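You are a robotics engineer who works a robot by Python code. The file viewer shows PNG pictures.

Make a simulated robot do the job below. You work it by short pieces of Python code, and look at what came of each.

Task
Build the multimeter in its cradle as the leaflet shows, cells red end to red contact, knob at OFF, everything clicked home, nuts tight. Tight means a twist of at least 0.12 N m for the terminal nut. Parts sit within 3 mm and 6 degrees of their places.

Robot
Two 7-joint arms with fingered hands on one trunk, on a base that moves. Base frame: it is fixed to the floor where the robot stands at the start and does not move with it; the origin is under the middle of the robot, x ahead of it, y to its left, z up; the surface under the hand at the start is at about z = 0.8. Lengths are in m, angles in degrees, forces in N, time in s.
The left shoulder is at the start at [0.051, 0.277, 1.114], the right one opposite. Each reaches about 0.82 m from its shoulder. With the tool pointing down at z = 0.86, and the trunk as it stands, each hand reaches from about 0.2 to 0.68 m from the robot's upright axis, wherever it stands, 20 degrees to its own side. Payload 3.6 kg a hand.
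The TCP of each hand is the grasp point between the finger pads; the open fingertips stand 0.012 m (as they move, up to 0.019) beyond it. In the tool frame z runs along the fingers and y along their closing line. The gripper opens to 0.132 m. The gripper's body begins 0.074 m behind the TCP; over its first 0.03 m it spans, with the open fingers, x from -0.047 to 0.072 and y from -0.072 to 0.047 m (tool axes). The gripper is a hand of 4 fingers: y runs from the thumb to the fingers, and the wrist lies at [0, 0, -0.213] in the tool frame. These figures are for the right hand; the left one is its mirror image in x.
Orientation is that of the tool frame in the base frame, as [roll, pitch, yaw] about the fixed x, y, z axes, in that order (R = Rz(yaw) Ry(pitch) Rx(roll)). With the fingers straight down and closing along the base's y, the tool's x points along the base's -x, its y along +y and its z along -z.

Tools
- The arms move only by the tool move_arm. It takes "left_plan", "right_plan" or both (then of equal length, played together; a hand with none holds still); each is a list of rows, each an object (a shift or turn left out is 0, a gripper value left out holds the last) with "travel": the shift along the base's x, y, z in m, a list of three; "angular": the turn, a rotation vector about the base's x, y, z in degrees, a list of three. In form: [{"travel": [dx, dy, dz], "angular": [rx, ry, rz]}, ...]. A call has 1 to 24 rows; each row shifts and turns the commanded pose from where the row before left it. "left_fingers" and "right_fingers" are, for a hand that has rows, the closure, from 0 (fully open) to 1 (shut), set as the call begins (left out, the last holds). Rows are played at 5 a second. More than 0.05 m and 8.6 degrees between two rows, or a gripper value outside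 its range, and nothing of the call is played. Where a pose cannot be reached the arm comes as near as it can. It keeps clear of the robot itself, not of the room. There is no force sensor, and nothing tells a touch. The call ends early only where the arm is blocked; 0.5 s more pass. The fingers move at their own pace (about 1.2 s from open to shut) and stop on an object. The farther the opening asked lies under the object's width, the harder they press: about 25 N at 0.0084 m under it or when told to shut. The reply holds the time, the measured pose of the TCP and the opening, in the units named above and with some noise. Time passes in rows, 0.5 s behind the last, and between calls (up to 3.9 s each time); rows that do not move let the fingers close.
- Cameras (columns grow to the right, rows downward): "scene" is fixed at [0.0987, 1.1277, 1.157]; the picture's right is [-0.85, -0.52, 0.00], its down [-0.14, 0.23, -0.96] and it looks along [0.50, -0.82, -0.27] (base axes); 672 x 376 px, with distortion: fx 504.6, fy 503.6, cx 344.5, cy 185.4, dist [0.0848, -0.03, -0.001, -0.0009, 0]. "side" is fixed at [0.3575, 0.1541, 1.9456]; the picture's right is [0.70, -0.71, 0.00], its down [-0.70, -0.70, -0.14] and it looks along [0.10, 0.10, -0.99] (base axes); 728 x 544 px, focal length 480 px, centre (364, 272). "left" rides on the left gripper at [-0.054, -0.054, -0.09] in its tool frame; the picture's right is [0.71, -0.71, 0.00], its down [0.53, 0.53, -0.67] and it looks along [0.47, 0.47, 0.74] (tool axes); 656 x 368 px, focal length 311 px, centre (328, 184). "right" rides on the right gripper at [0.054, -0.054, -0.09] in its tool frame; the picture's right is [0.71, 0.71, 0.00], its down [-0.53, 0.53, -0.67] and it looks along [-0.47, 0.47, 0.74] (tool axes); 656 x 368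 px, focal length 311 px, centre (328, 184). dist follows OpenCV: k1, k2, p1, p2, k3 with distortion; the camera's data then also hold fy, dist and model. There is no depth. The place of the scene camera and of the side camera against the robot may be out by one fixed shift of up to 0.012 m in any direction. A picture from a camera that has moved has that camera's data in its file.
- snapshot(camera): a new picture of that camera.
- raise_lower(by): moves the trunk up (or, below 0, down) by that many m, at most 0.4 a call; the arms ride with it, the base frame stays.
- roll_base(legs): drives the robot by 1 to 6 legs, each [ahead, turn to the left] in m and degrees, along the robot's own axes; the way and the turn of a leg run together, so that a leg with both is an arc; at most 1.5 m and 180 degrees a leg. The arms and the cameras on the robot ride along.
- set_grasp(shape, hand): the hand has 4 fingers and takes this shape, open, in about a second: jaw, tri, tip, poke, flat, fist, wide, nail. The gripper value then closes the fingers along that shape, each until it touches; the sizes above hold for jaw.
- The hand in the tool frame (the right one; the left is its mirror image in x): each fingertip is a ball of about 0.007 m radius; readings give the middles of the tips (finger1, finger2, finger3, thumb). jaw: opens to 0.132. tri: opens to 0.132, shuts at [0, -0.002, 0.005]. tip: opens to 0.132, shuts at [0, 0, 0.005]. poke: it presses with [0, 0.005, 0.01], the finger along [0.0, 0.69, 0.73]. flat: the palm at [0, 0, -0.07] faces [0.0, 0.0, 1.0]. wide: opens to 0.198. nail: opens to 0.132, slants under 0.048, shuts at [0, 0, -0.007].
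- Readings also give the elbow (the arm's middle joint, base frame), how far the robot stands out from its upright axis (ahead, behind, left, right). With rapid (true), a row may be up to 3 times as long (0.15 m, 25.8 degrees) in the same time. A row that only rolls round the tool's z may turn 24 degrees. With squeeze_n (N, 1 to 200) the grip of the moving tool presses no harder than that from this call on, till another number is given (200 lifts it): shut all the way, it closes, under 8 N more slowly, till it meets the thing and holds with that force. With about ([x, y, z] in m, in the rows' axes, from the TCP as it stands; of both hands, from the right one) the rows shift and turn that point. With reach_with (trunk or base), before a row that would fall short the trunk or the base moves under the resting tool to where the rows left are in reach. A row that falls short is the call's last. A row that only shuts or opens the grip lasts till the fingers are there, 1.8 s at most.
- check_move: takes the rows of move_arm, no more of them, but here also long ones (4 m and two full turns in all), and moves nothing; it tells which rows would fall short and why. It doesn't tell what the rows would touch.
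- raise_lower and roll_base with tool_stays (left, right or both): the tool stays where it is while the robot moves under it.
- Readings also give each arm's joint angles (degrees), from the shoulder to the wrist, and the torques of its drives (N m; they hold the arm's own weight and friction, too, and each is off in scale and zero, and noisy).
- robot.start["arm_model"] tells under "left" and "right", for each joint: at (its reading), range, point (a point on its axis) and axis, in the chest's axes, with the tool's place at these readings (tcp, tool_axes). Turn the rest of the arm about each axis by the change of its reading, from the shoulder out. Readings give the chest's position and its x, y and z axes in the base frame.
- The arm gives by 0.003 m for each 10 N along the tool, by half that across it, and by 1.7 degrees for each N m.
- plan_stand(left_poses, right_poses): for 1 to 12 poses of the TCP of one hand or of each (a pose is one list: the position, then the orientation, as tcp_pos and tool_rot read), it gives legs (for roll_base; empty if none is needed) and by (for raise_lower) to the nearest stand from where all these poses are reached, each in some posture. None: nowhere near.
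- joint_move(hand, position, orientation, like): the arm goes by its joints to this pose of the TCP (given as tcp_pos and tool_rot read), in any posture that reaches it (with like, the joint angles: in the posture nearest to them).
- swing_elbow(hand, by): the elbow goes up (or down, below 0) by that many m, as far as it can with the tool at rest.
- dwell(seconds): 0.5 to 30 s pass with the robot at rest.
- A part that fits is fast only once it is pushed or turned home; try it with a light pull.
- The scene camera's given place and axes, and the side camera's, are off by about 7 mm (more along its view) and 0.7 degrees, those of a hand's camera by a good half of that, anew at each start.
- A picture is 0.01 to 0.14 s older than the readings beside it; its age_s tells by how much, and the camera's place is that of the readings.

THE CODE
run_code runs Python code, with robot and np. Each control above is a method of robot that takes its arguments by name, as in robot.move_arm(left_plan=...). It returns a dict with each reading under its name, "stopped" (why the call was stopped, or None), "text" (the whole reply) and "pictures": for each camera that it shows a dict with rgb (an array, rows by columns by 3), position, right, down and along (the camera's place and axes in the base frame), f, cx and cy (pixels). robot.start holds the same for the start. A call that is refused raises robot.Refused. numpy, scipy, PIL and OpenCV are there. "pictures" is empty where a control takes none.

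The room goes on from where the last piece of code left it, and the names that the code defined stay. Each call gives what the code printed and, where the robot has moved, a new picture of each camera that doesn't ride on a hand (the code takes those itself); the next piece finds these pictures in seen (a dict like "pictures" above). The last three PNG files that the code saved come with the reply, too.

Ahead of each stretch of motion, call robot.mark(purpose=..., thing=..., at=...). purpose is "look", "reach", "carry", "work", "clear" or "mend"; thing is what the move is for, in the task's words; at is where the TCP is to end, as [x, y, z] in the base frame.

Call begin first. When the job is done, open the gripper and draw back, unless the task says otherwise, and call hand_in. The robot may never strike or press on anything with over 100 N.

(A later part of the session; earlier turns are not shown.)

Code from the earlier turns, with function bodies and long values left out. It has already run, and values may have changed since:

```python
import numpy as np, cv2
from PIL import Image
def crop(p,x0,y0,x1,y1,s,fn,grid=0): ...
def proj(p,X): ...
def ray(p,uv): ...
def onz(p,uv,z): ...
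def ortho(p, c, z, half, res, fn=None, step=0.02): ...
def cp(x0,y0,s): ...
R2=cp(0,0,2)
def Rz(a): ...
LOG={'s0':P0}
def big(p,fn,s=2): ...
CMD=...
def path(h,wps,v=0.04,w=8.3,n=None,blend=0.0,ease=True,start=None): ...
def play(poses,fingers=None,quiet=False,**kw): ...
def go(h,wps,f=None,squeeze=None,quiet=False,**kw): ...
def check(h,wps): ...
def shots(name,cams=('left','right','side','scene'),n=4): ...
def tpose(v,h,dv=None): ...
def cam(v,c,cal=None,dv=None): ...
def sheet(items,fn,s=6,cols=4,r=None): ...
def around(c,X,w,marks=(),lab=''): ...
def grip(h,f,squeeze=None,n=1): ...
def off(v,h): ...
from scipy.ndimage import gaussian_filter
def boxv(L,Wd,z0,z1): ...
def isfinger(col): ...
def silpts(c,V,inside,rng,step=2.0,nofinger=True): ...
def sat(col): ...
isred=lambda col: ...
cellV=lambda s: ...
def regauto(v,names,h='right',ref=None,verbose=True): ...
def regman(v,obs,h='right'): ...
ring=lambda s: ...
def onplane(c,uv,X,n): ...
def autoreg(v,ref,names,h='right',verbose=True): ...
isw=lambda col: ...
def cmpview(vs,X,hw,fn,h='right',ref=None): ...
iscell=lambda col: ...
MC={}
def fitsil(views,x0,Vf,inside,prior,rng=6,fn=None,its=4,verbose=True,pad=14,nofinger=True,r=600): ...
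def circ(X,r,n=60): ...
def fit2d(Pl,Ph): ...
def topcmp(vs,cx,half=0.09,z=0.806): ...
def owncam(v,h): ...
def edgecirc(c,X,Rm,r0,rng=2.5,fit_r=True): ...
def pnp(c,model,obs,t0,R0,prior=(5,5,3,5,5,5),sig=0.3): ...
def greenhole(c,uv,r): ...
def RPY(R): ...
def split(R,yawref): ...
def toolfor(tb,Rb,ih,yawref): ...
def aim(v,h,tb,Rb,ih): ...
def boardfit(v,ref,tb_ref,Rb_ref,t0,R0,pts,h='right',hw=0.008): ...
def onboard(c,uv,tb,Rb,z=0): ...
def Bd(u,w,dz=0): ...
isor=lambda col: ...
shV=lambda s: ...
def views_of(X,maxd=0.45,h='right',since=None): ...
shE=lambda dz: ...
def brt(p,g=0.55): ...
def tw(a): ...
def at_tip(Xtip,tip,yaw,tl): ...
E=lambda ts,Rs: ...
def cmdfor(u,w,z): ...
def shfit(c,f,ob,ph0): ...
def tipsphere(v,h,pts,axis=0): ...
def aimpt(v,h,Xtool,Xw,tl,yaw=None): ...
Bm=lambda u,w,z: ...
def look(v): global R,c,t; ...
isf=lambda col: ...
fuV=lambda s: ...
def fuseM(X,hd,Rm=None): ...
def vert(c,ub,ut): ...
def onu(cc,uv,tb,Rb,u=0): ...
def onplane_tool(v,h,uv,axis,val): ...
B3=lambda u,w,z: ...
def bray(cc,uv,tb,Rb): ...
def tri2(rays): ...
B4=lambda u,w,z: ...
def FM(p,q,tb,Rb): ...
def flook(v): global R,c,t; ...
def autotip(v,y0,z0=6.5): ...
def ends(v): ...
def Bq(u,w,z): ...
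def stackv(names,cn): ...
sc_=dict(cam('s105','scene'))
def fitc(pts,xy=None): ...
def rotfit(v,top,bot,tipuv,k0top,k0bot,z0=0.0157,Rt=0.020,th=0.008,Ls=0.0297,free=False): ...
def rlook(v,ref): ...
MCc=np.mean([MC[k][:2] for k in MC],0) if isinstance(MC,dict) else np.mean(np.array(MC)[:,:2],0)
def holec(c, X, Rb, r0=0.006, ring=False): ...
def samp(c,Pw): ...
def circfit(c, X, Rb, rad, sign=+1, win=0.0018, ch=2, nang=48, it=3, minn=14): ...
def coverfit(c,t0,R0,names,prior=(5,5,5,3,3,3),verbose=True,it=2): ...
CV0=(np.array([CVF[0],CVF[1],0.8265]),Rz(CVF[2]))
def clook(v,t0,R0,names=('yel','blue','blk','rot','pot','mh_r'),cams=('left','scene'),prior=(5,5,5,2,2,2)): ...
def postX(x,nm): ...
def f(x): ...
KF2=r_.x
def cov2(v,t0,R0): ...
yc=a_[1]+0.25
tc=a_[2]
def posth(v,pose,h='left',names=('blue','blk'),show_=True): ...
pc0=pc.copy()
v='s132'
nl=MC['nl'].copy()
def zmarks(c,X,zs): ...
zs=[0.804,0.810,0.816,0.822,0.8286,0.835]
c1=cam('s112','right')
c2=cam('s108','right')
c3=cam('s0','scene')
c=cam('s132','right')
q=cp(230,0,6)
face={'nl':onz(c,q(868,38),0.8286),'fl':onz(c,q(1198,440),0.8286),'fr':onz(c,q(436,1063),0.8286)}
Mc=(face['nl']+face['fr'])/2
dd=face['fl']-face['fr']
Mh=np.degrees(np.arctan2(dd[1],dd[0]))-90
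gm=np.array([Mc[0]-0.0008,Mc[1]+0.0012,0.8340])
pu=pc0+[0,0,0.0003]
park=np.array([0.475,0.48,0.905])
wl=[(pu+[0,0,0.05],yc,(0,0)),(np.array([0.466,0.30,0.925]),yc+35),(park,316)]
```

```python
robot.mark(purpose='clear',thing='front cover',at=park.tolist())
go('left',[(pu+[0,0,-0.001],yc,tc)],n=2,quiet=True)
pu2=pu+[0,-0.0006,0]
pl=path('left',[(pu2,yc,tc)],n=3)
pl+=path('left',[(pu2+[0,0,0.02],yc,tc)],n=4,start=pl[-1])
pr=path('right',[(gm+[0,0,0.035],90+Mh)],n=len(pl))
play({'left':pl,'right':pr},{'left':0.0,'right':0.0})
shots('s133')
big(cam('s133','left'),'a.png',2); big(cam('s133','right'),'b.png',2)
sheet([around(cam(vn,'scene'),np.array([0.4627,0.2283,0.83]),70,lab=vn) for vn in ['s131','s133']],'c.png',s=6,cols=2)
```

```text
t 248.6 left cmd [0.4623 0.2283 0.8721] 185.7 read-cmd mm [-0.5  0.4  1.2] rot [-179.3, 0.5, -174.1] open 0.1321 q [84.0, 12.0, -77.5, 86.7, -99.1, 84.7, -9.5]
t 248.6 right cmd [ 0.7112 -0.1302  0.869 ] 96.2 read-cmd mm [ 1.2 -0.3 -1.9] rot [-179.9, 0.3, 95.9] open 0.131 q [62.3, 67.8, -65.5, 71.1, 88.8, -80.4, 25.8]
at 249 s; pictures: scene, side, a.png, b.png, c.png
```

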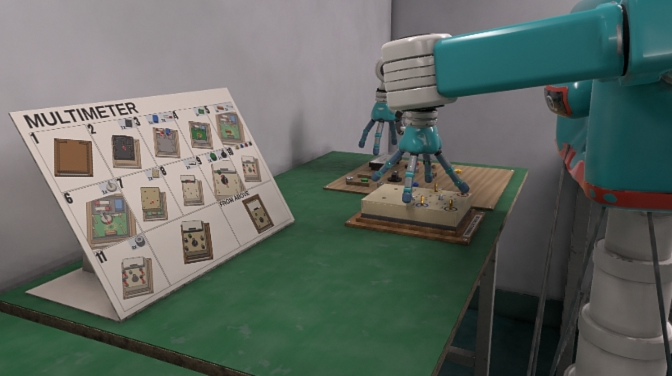

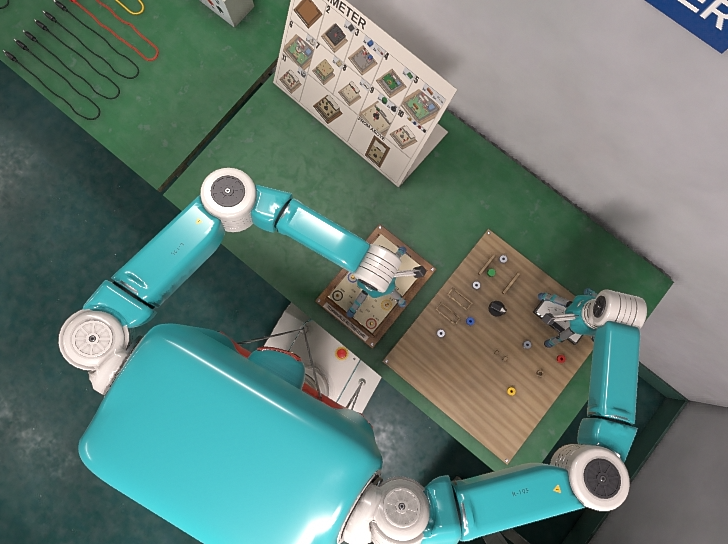

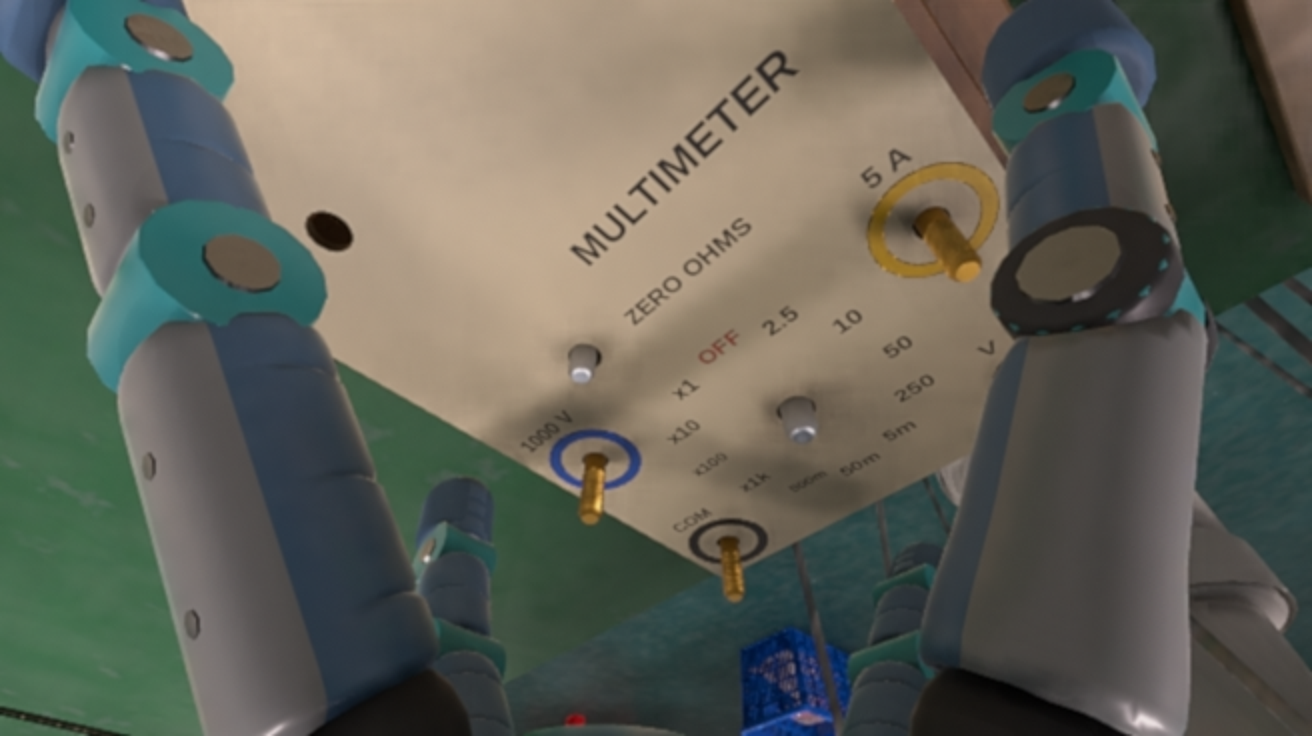

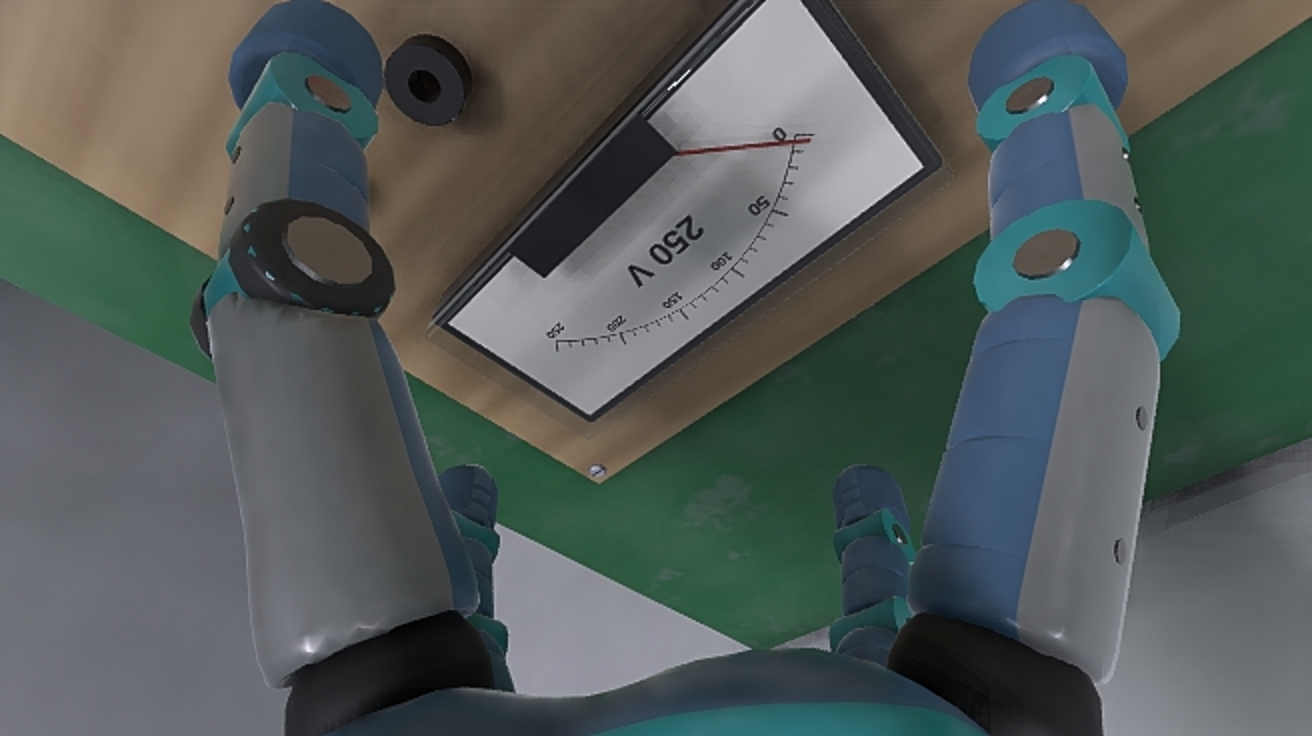

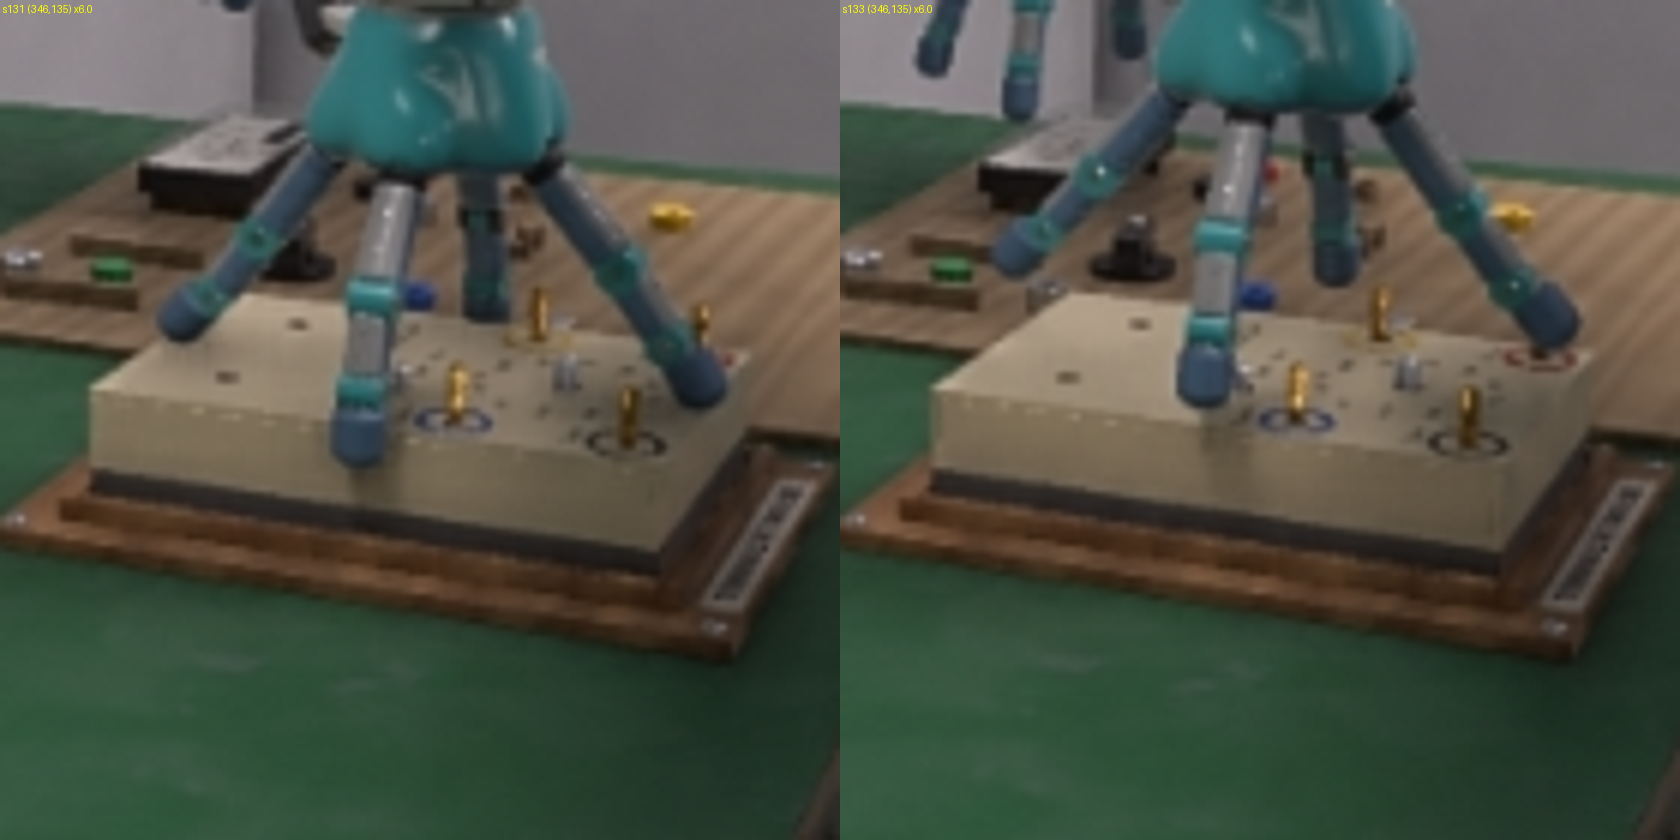

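```python
v='s133'
regman(v,{'colK':(423,86),'tray_fr':(598,471)})
c=cam(v,'right'); t,R=tpose(v,'right')
sheet([(c,(205,0,485,225),[],v)],'m1.png',s=5,cols=1)
print(off(v,'right'))
```

```text
view s133 right [ 0.31 -0.58 -0.79  0.   -0.   -0.07] res [ 0.4  0.1 -1.5 -0.2]
[ 0.0014 -0.0008 -0.0019]
at 249 s; pictures: m1.png
```

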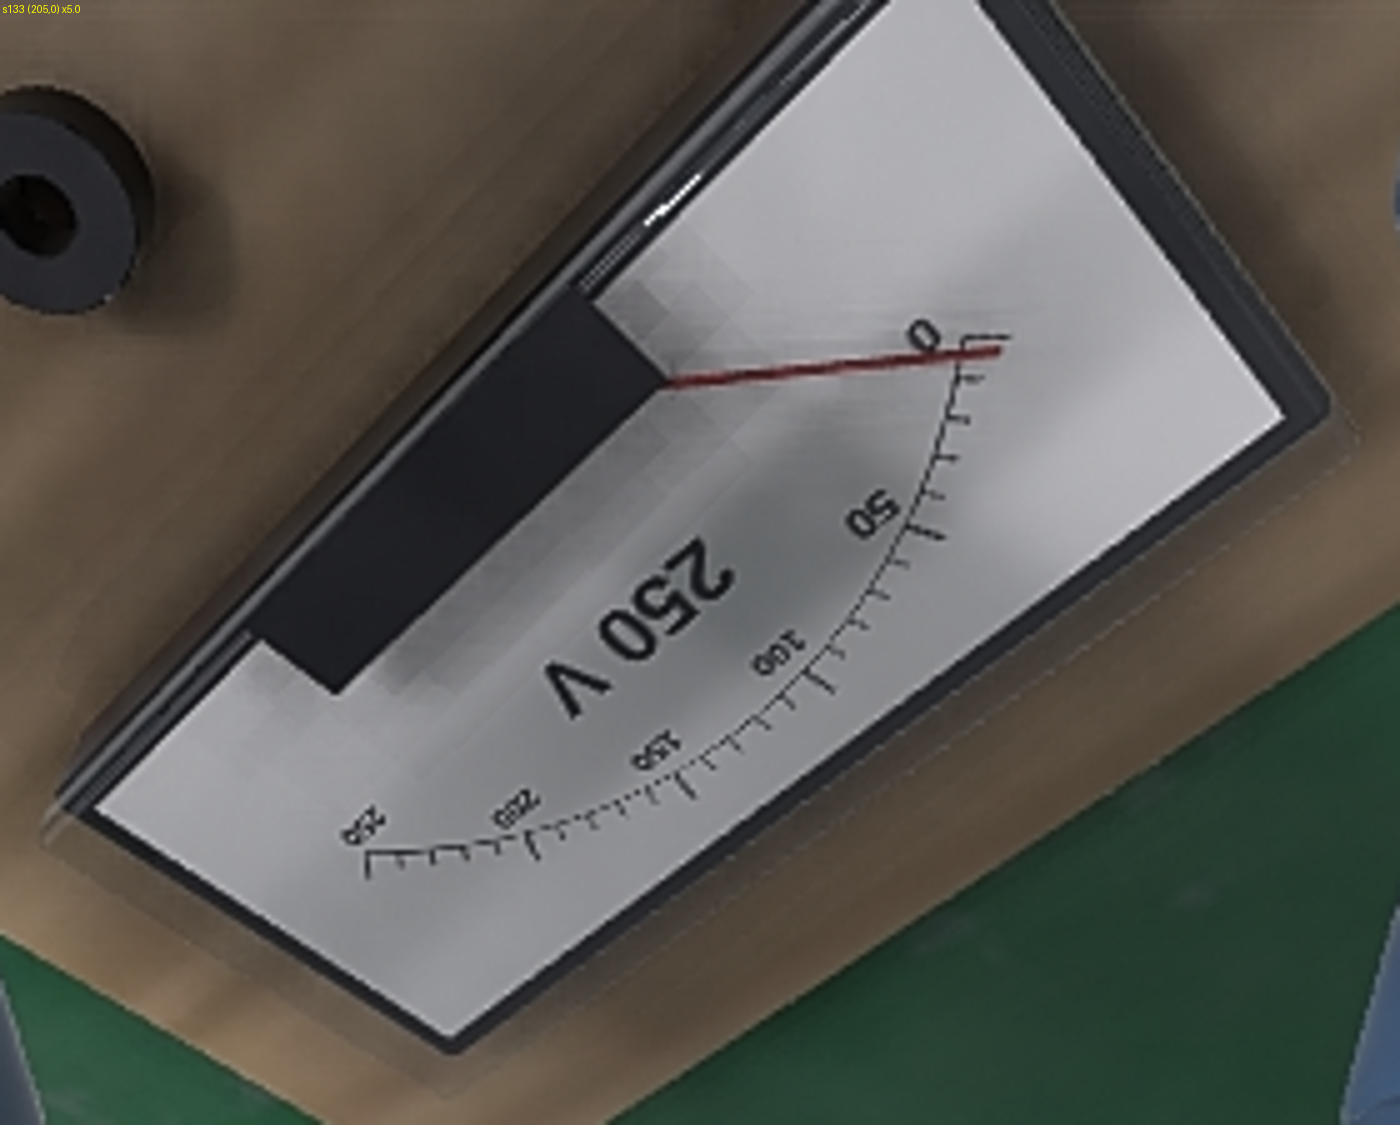

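```python
q=cp(205,0,5)
mo={'fl':q(1286,417),'fr':q(452,1040),'nr':q(93,808),'s0':q(964,337),'s50':q(908,525),'s100':q(810,670),'s150':q(677,775),'s200':q(527,832),'s250':q(369,851)}
# triangulate the face height with s132
q2=cp(230,0,6); mo2={'fl':q2(1198,440),'fr':q2(436,1063),'s0':q2(903,373),'s50':q2(863,545),'s100':q2(775,683),'s150':q2(653,790),'s200':q2(515,848)}
c2=cam('s132','right')
for k in mo2:
    print(k,np.round(tri2([(c['position'],ray(c,mo[k])),(c2['position'],ray(c2,mo2[k]))]) if False else onz(c,mo[k],0.8286),4),np.round(onz(c2,mo2[k],0.8286),4))
Wm={k:onz(c,mo[k],0.8286) for k in mo}
Mc=(Wm['fl']+Wm['nr'])/2; dd=Wm['fl']-Wm['fr']; Mh=np.degrees(np.arctan2(dd[1],dd[0]))-90
print(Mc,Mh,np.linalg.norm(dd),np.linalg.norm(Wm['fr']-Wm['nr']))
MM={k:Rz(Mh).T@(Wm[k]-Mc) for k in Wm}
print({k:np.round(a*1000,1) for k,a in MM.items()})
# outer frame edges
for nm,uv in {'far':q(900,735),'far2':q(1200,510),'left':q(1200,225),'right':q(270,940),'near':q(420,440),'near2':q(150,715)}.items():
    print(nm,np.round(Rz(Mh).T@(onz(c,uv,0.8286)-Mc)*1000,1))
print('in tool',R.T@(Mc-t)*1000)
```

```text
fl [ 0.7305 -0.0729  0.8286] [ 0.7308 -0.0726  0.8286]
fr [ 0.7426 -0.1842  0.8286] [ 0.7429 -0.1848  0.8286]
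s0 [ 0.7065 -0.0913  0.8286] [ 0.707  -0.0913  0.8286]
s50 [ 0.7185 -0.1043  0.8286] [ 0.7191 -0.104   0.8286]
s100 [ 0.726  -0.1203  0.8286] [ 0.7262 -0.1201  0.8286]
s150 [ 0.7279 -0.1384  0.8286] [ 0.7285 -0.1385  0.8286]
s200 [ 0.7238 -0.1557  0.8286] [ 0.7246 -0.1556  0.8286]
[ 0.7114 -0.1313  0.8286] 6.203669912006518 0.11202229171185579 0.05064465205951808
{'fl': array([25.3, 56. ,  0. ]), 'fr': array([ 25.3, -56. ,   0. ]), 'nr': array([-25.3, -56. ,   0. ]), 's0': array([-0.5, 40.2,  0. ]), 's50': array([10., 26.,  0.]), 's100': array([15.7,  9.4,  0. ]), 's150': array([15.7, -8.9,  0. ]), 's200': array([  9.7, -25.6,   0. ]), 's250': array([ -0.7, -39.8,   0. ])}
far [28.2 10.8  0. ]
far2 [27.8 45.9  0. ]
left [ 5.6 59.2  0. ]
right [ -0.4 -58.2   0. ]
near [-27.3   0.5   0. ]
near2 [-27.7 -41.5   0. ]
in tool [ 0.056  -1.2085 38.5002]
at 249 s; pictures: none, as the robot has not moved
```

```python
gm=CMD['right'][0]+R@np.array([0,-0.001,0.0343])
ym=90+Mh
robot.mark(purpose='reach',thing='meter (right hand); left hand clears the cradle',at=gm.tolist())
pl=path('left',[(CMD['left'][0]+[0,0.003,0.035],yc+8),(np.array([0.468,0.33,0.915]),yc+55),(park,316)],blend=0.02)
print(len(pl),[ (np.round(x[0],3),round(x[2])) for x in pl[:4]])
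pr=path('right',[(gm+[0,0,0.015],ym),(gm,ym)],n=8)
pr+=[pr[-1]]*(len(pl)-len(pr))
play({'left':pl,'right':pr},{'left':0.0,'right':0.0})
shots('s134')
big(cam('s134','left'),'a.png',2); big(cam('s134','right'),'b.png',2)
```

```text
18 [(array([0.462, 0.23 , 0.888]), 189), (array([0.463, 0.239, 0.906]), 197), (array([0.464, 0.255, 0.909]), 205), (array([0.465, 0.272, 0.91 ]), 213)]
t 252.7 left cmd [0.475 0.48  0.905] 316.0 read-cmd mm [-1.   0.2  0.3] rot [179.8, 0.2, -43.9] open 0.1321 q [73.5, 48.2, -67.8, 100.1, -96.1, 89.2, 95.8]
t 252.7 right cmd [ 0.7102 -0.1305  0.8347] 96.2 read-cmd mm [ 0.6 -1.  -1.6] rot [-179.9, 0.3, 95.9] open 0.131 q [59.4, 65.7, -65.9, 69.2, 87.4, -77.1, 25.2]
at 253 s; pictures: scene, side, a.png, b.png
```

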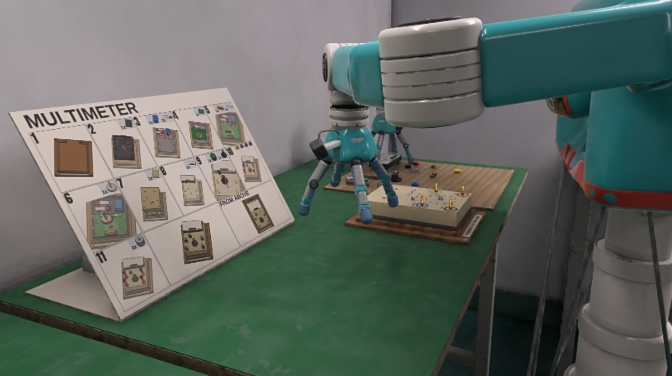

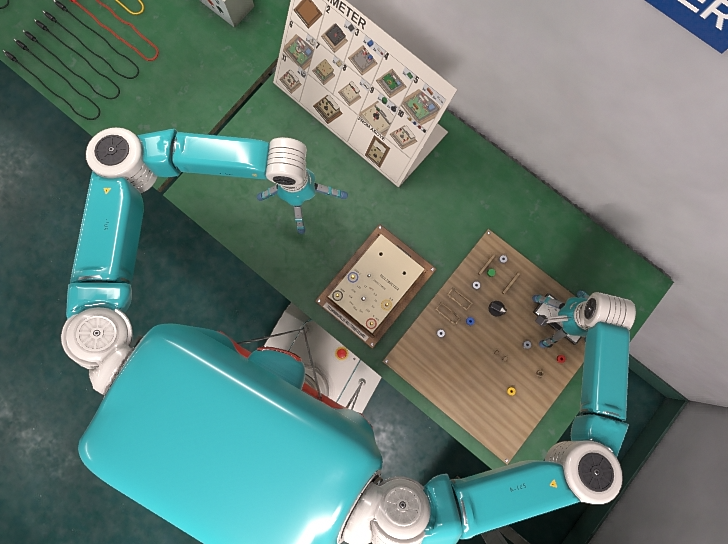

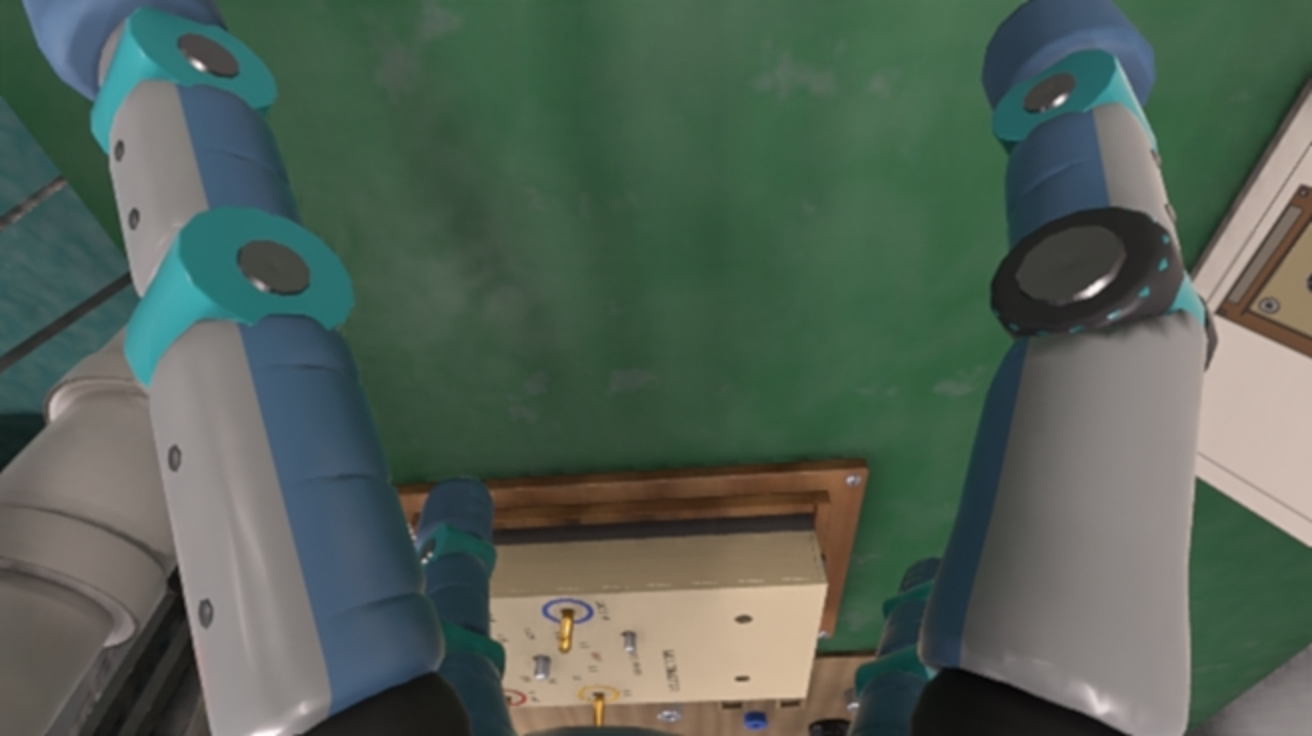

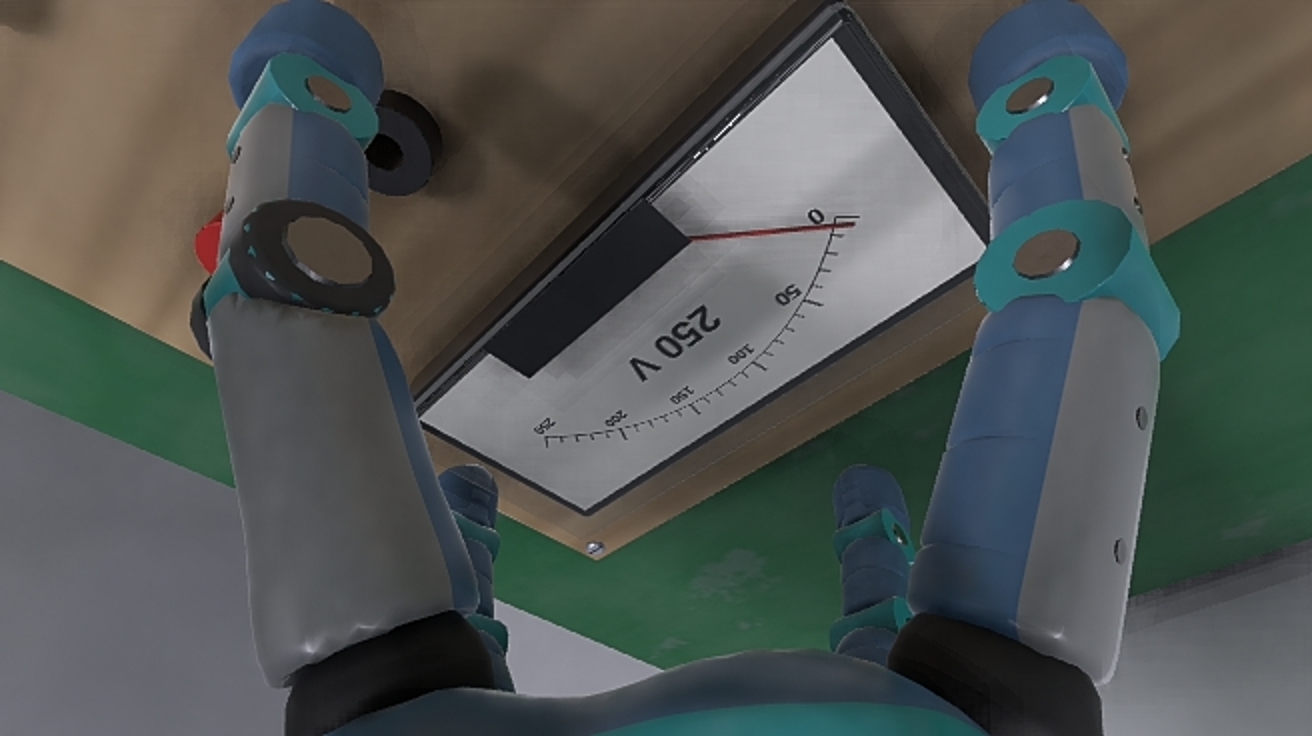

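```python
MM['nl']=np.array([-0.0253,0.056,0])
def mfit(v,obs2,t0,R0,prior=(5,5,5,4,4,4)):
    c=cam(v,'right'); obs={k:R2(*a) for k,a in obs2.items()}
    tb,Rb=pnp(c,{k:MM[k] for k in obs},obs,t0,R0,prior=prior)
    t,R=tpose(v,'right'); ih=(R.T@(tb-t),R.T@Rb)
    print('meter',np.round(tb,4),RPY(Rb),'in tool',np.round(ih[0]*1000,2),RPY(ih[1]@np.diag([1,-1,-1.])))
    return (tb,Rb),ih
MP_,IHm=mfit('s134',{'nl':(833,37),'fr':(585,512),'nr':(419,420),'s0':(837,216),'s50':(807,299),'s100':(757,362),'s150':(693,404),'s200':(622,428),'s250':(549,437)},Mc,Rz(Mh))
grip('right',1.0,15)
shots('s135',('right','scene'))
big(cam('s135','right'),'a.png',2)
```

```text
pnp d [ 0.2   0.31 -0.76 -1.21  0.14 -0.46] sd [0.14 0.06 0.24 0.25 0.28 0.13] res [ 0.1 -0.   0.8  0.2 -0.3 -0.1  0.1  0.4 -0.5 -0.1 -0.  -0.8  0.   0.2  0.2  0.2 -0.2 -0.2]
meter [ 0.7116 -0.1309  0.8278] [-1.19  0.26  5.74] in tool [0.24 1.34 5.37] [-0.91 -0.13 90.18]
t 256.4 right cmd [ 0.7102 -0.1305  0.8347] 96.2 read-cmd mm [ 0.8 -1.  -1.3] rot [-179.9, 0.4, 96.0] open 0.0794 q [59.4, 65.6, -65.9, 69.2, 87.4, -77.1, 25.2]
tips [[0.0634, -0.0003, 0.0061], [0.0002, 0.0303, 0.0041], [-0.0639, 0.0001, 0.0049], [-0.0004, -0.0386, 0.0048]]
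at 256 s; pictures: scene, side, a.png
```

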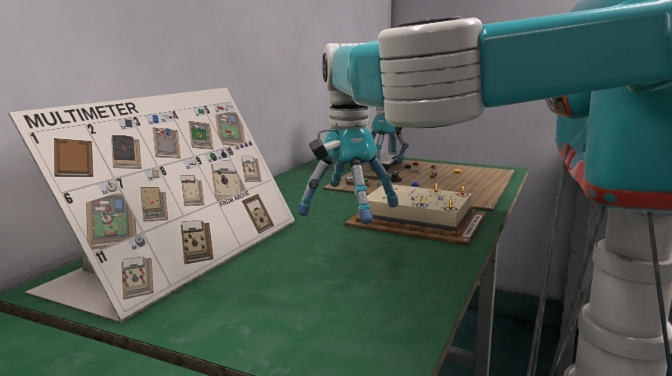

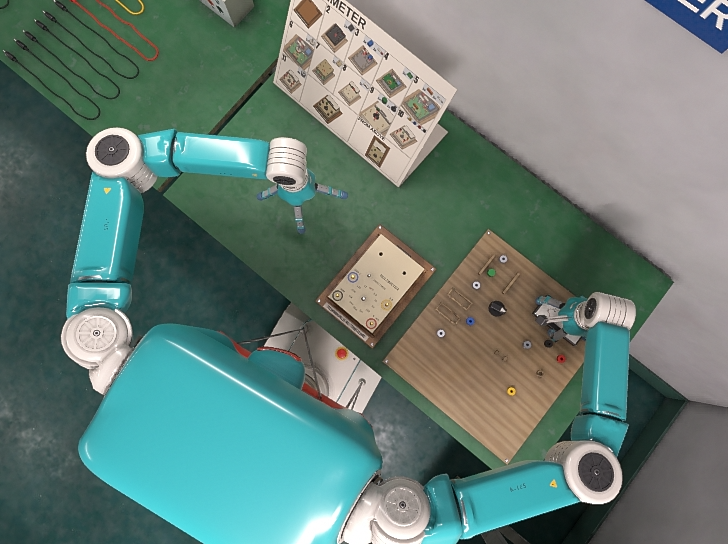

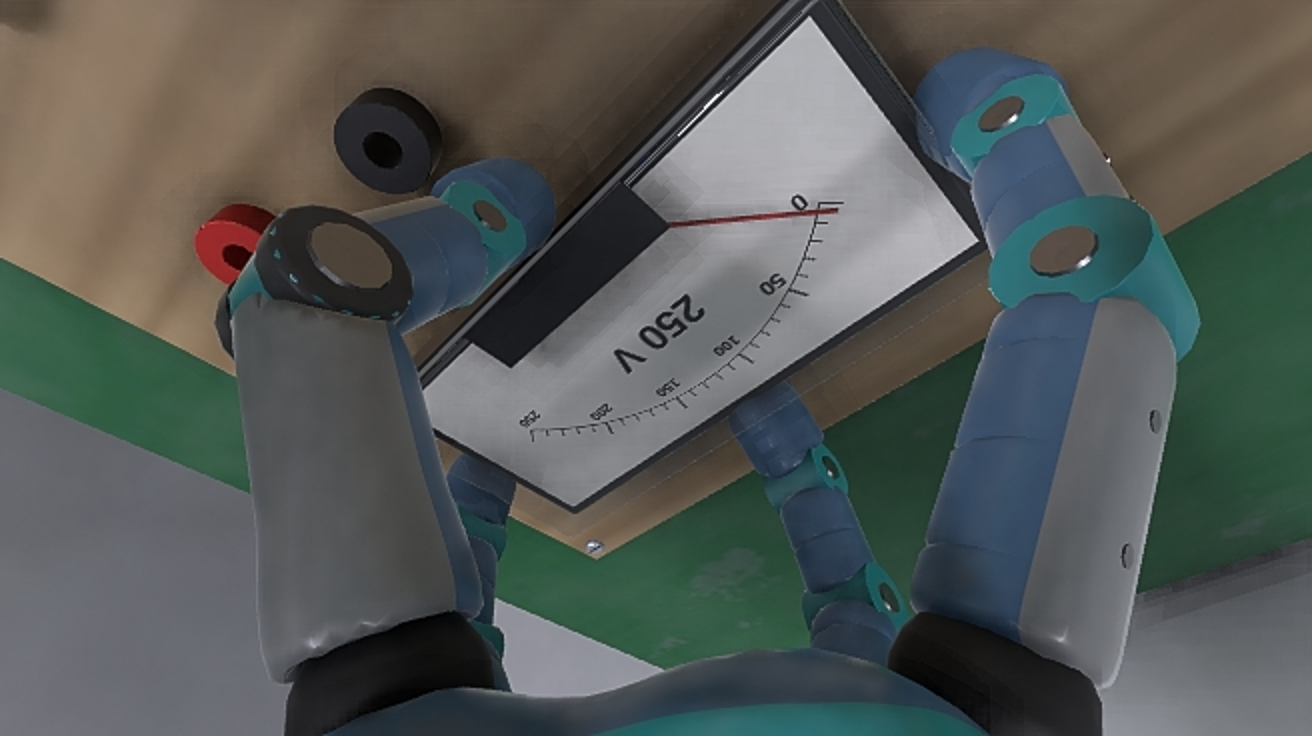

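```python
def mrefine(v,pose,ref='s133',refpose=None,names=None,half=0.005,search=0.004,verbose=True):
    # match rectified patches of the dial against the reference view
    c=cam(v,'right'); cr_=cam(ref,'right'); tr,Rr_=refpose or (Mc,Rz(Mh))
    tb,Rb=pose
    res=0.0002
    def patch(c,t,R,X,h):
        n=int(round(2*h/res))+1; gx,gy=np.meshgrid(np.linspace(-h,h,n),np.linspace(-h,h,n))
        Pw=t+(X[0]+gx)[...,None]*R[:,0]+(X[1]+gy)[...,None]*R[:,1]
        val,ok=samp(c,Pw); return val.mean(-1).astype(np.float32),ok,val
    for it in range(3):
        obs={}; mod={}
        for k,X in MF.items():
            if names and k not in names: continue
            a,ok1,_=patch(cr_,tr,Rr_,X,half); b,ok2,col=patch(c,tb,Rb,X,half+search)
            s_=int(round(search/res))
            if not ok1.all() or not ok2[s_:-s_,s_:-s_].all(): continue
            a=gaussian_filter(a,1.2); b=gaussian_filter(b,1.2)
            m=cv2.matchTemplate(b,a,cv2.TM_CCOEFF_NORMED); j,i=np.unravel_index(m.argmax(),m.shape)
            if m.max()<0.8 or min(i,j)==0 or max(i,j)==m.shape[0]-1: continue
            di=0.5*(m[j,i-1]-m[j,i+1])/(m[j,i-1]-2*m[j,i]+m[j,i+1]); dj=0.5*(m[j-1,i]-m[j+1,i])/(m[j-1,i]-2*m[j,i]+m[j+1,i])
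            d=np.array([(i+di-s_)*res,(j+dj-s_)*res,0])
            obs[k]=proj(c,tb+Rb@(X+d)); mod[k]=X
        import io,contextlib
        with contextlib.redirect_stdout(io.StringIO()) as f_:
            tb,Rb=pnp(c,mod,obs,tb,Rb,prior=(5,5,5,4,4,4))
        search=0.0016
    if verbose: print(list(obs),f_.getvalue().strip())
    t,R=tpose(v,'right'); ih=(R.T@(tb-t),R.T@Rb)
    print('meter',np.round(tb,4),RPY(Rb),'in tool',np.round(ih[0]*1000,2),RPY(ih[1]@np.diag([1,-1,-1.])))
    return (tb,Rb),ih
MF={k:MM[k] for k in ['fl','fr','nr']}
c=cam('s133','right'); q=cp(205,0,5)
for k,uv in {'n50':(872,515),'n100':(778,655),'n150':(657,750),'n200':(517,808),'n250':(364,826),'t2':(700,570),'tV':(578,688),'t0':(630,630)}.items():
    MF[k]=Rz(Mh).T@(onz(c,q(*uv),0.8286)-Mc)
mrefine('s134',MP_)
MP_,IHm=mfit('s135',{'nl':(809,16),'fr':(572,508),'fl':(980,241),'s0':(820,203),'s250':(534,430)},Mc,Rz(Mh))
MP_,IHm=mrefine('s135',MP_)
```

```text
['fl', 'fr', 'nr', 'n50', 'n100', 'n150', 'n200', 'n250', 't2', 'tV', 't0'] pnp d [ 0. -0. -0.  0.  0.  0.] sd [0.1  0.07 0.14 0.14 0.29 0.11] res [ 0.1  0.1 -0.   0.2 -0.1  0.1 -0.1  0.  -0.2 -0.1 -0.1 -0.1  0.3 -0.2  0.1 -0.2 -0.   0.1  0.  -0.   0.1  0. ]
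meter [ 0.7109 -0.1311  0.8284] [-0.16  0.21  6.19] in tool [0.11 0.67 4.81] [ 0.12 -0.07 89.73]
pnp d [-4.02 -0.67  0.35 -0.24 -1.03  0.24] sd [0.16 0.06 0.28 0.19 0.43 0.12] res [ 0.1 -0.5  1.4  0.1 -0.5  0.1  0.1  0.5 -0.3 -0.1]
meter [ 0.7074 -0.1319  0.8289] [-0.36 -1.    6.45] in tool [-0.27 -3.15  4.62] [-0.02  1.15 89.52]
['fl', 'fr', 'n50', 'n100', 'n150', 'n200', 'n250', 't2', 'tV', 't0'] pnp d [ 0. -0.  0.  0.  0.  0.] sd [0.11 0.08 0.17 0.16 0.39 0.12] res [ 0.1 -0.  -0.1  0.1 -0.1  0.  -0.1 -0.1 -0.  -0.1  0.2 -0.1  0.   0.   0.   0.1 -0.  -0.   0.   0.1]
meter [ 0.7071 -0.132   0.8289] [-0.16 -0.95  6.5 ] in tool [-0.34 -3.43  4.63] [ 0.18  1.1  89.48]
at 256 s; pictures: none, as the robot has not moved
```

```python
cs_=cam('s135','side') if 'side' in LOG['s135'] else cam('s134','side')
CT,CRr=coverfit(cam('s134','side'),np.array([KF2[0],KF2[1],0.8506]),Rz(KF2[2]),['yel','blue','blk','red','mh_l','mh_r'],prior=(5,5,0.3,0.1,0.1,3),verbose=True,it=3)
print(CT,RPY(CRr))
MT=CT+CRr@np.array([0.058,0,0]); MT[2]=0.8506+0.0121
a_=aim('s135','right',MT+[0,0,0.018],Rz(RPY(CRr)[2]),IHm); print(a_)
p=CMD['right'][0]
wps=[(p+[0,0,0.025],ym),(np.array([0.69,-0.09,0.895]),ym),(a_[0]+[0.008,-0.015,0.012],a_[1],a_[2]),(a_[0],a_[1],a_[2])]
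print(check('right',wps))
```

```text
pnp d [-0.59  0.49 -0.01  0.   -0.   -0.28] sd [0.28 0.29 0.3  0.1  0.1  0.22] res [ 0.  -0.  -0.1 -0.  -0.  -0.   0.   0.   0.1  0.  -0.1  0. ]
pnp d [-0.44  0.53 -0.   -0.    0.   -0.25] sd [0.28 0.29 0.3  0.1  0.1  0.22] res [-0.1  0.1 -0.1 -0.   0.   0.   0.  -0.   0.1 -0.  -0.  -0. ]
  yel [(np.float64(25.7), 0.16, 21)]
  blue [(np.float64(24.6), 0.29, 48), (np.float64(17.7), 0.25, 48)]
  blk [(np.float64(24.7), 0.3, 48), (np.float64(18.2), 0.33, 48)]
  red [(np.float64(24.6), 0.34, 48), (np.float64(17.9), 0.2, 48)]
  mh_l (np.float64(7.4), 0.18, 48)
  mh_r (np.float64(8.1), 0.23, 48)
pnp d [-0.48  0.53 -0.   -0.    0.   -0.27] sd [0.29 0.29 0.3  0.1  0.1  0.22] res [-0.1  0.1 -0.1  0.   0.  -0.   0.1 -0.   0.1 -0.  -0.1 -0. ]
[0.4622 0.2288 0.8506] [-0.    0.    5.77]
(array([0.5231, 0.2362, 0.8864]), np.float64(95.47861855818553), (np.float64(0.06286468665921076), np.float64(0.9638360103808934)))
every row is in reach
at 256 s; pictures: scene, side
```

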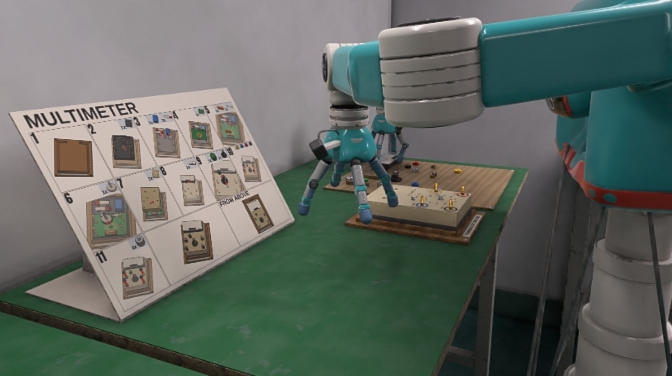

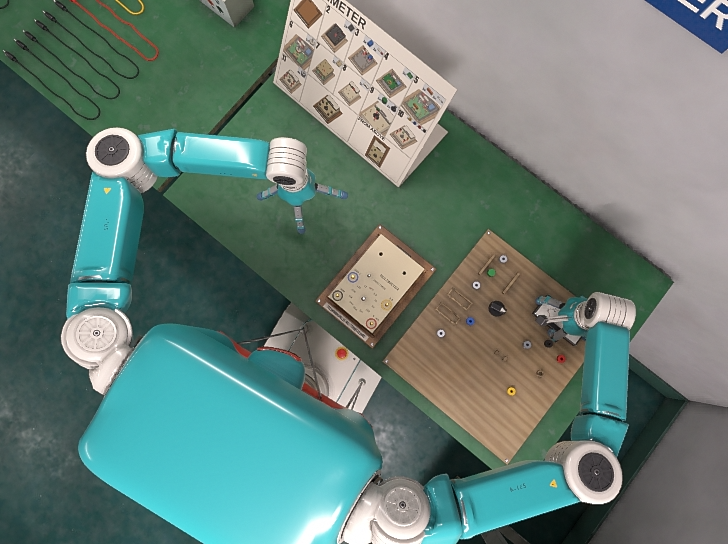

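```python
robot.mark(purpose='carry',thing='meter',at=(a_[0]-[0,0,0.018]).tolist())
ps=path('right',[(p+[0,0,0.022],ym)],n=2)
ps+=path('right',[(np.array([0.69,-0.09,0.895]),ym),(a_[0]+[0.008,-0.015,0.012],a_[1],a_[2]),(a_[0],a_[1],a_[2])],blend=0.02,start=ps[-1])
play({'right':ps})
shots('s136')
big(cam('s136','right'),'a.png',2)
sheet([(cam('s136','left'),(240,230,440,368),[],'left')],'b.png',s=6,cols=1)
ortho(cam('s136','side'),(0.49,0.23),0.8506,0.11,0.00025,'c.png')
```

```text
t 259.9 right cmd [0.5231 0.2362 0.8864] 95.5 read-cmd mm [ 0.8 -0.4 -0.3] rot [-179.1, 0.1, 95.3] open 0.0795 q [77.1, 30.9, -71.1, 92.9, 81.3, -89.1, 86.7]
at 260 s; pictures: scene, side, a.png, b.png, c.png
```

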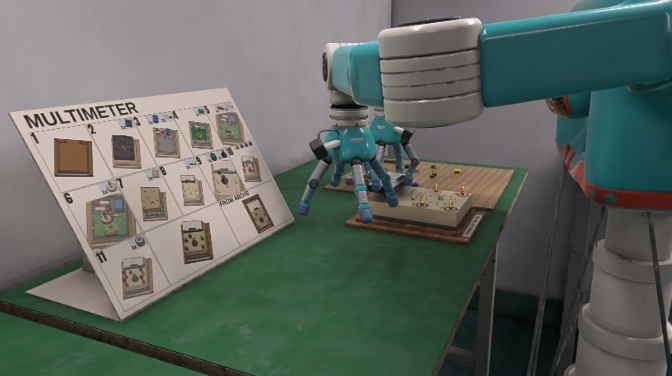

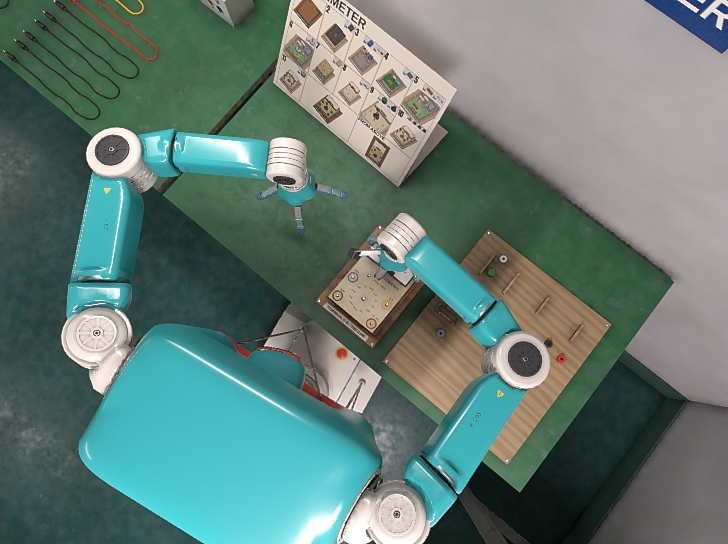

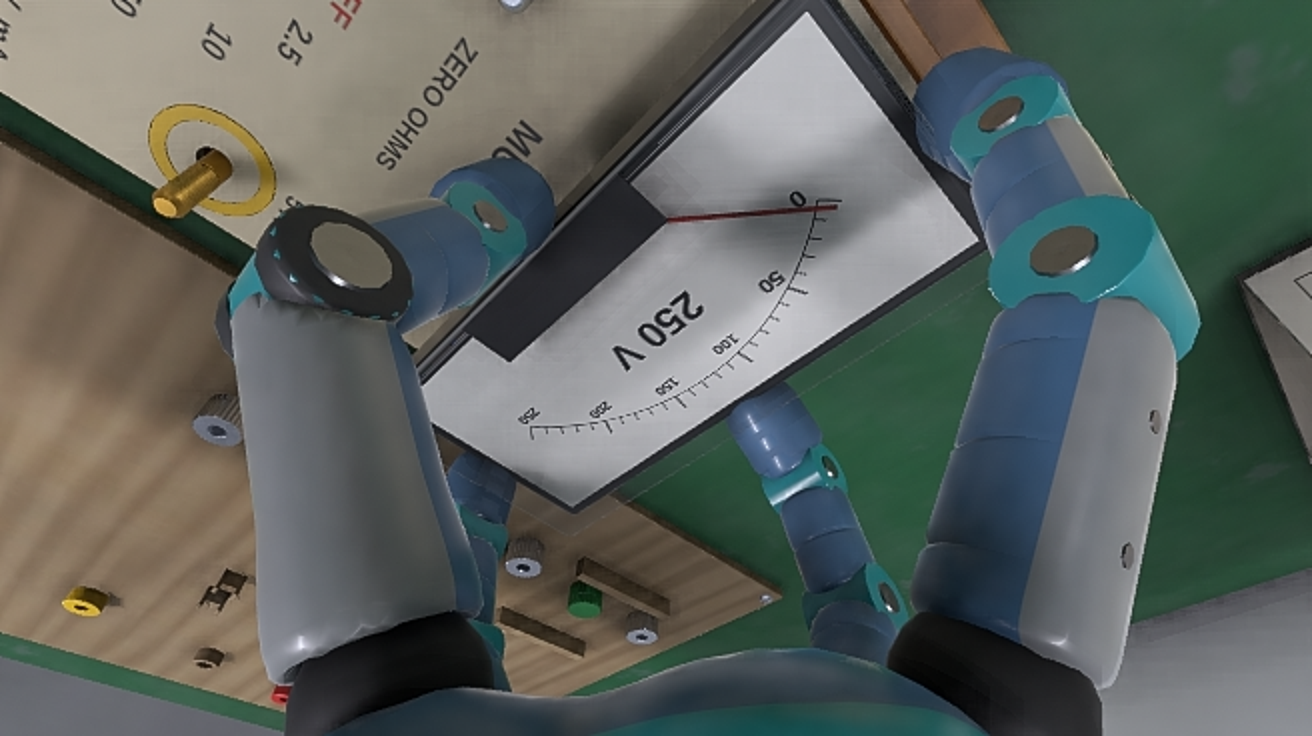

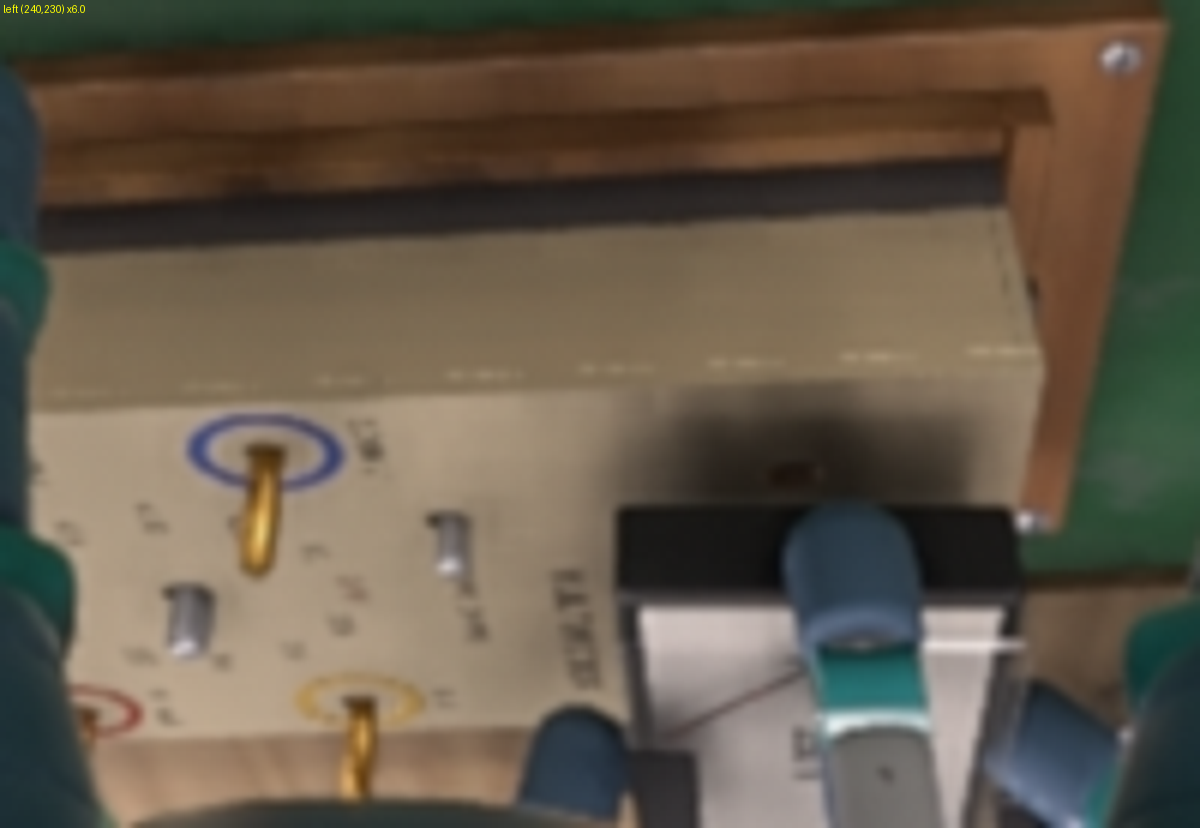

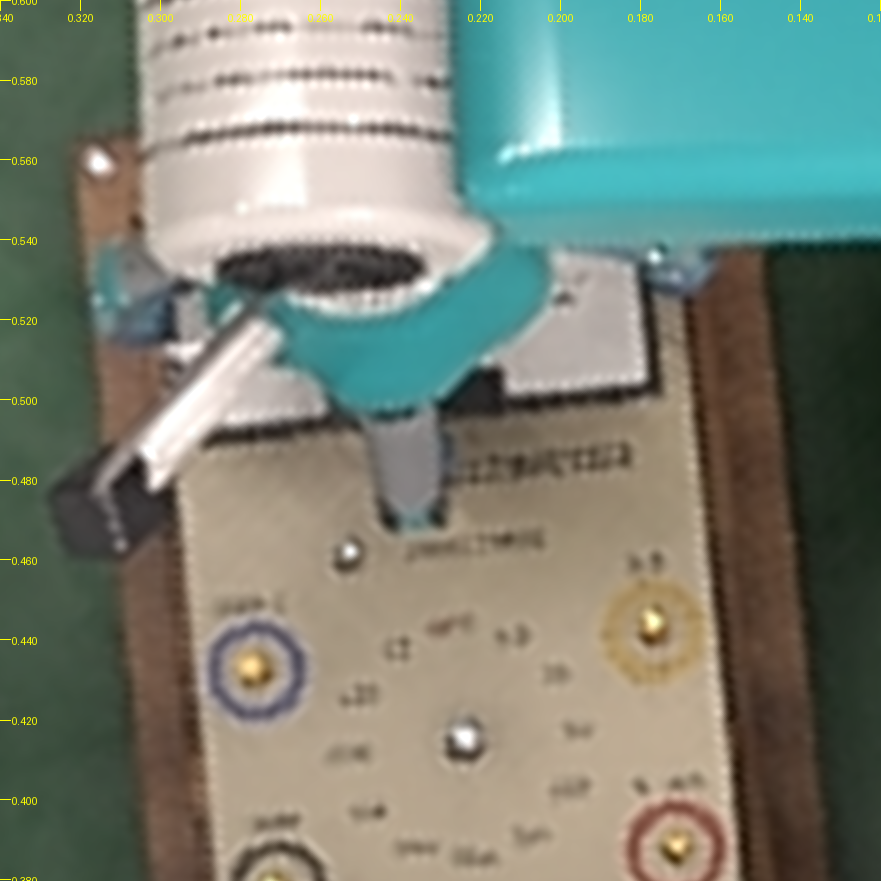

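```python
import io,contextlib
def quiet(fn,*a,**k):
    with contextlib.redirect_stdout(io.StringIO()): return fn(*a,**k)
def ppatch(c,t,R,X,h,res=0.0002):
    n=int(round(2*h/res))+1; gx,gy=np.meshgrid(np.linspace(-h,h,n),np.linspace(-h,h,n))
    Pw=t+(X[0]+gx)[...,None]*R[:,0]+(X[1]+gy)[...,None]*R[:,1]+X[2]*R[:,2]
    val,ok=samp(c,Pw); return val,ok
cref=cam('s120','left'); CREF=quiet(coverfit,cref,*CV0,['yel','blue','blk','rot','pot','mh_r'],prior=(5,5,5,0.4,0.4,2))
val,ok=ppatch(cref,*CREF,np.array([-0.02,0,0]),0.075)
Image.fromarray(np.ascontiguousarray(val.transpose(1,0,2)[::-1,::-1]).astype(np.uint8)).resize((1125,1125)).save('ref.png')
```

```text
at 260 s; pictures: ref.png
```

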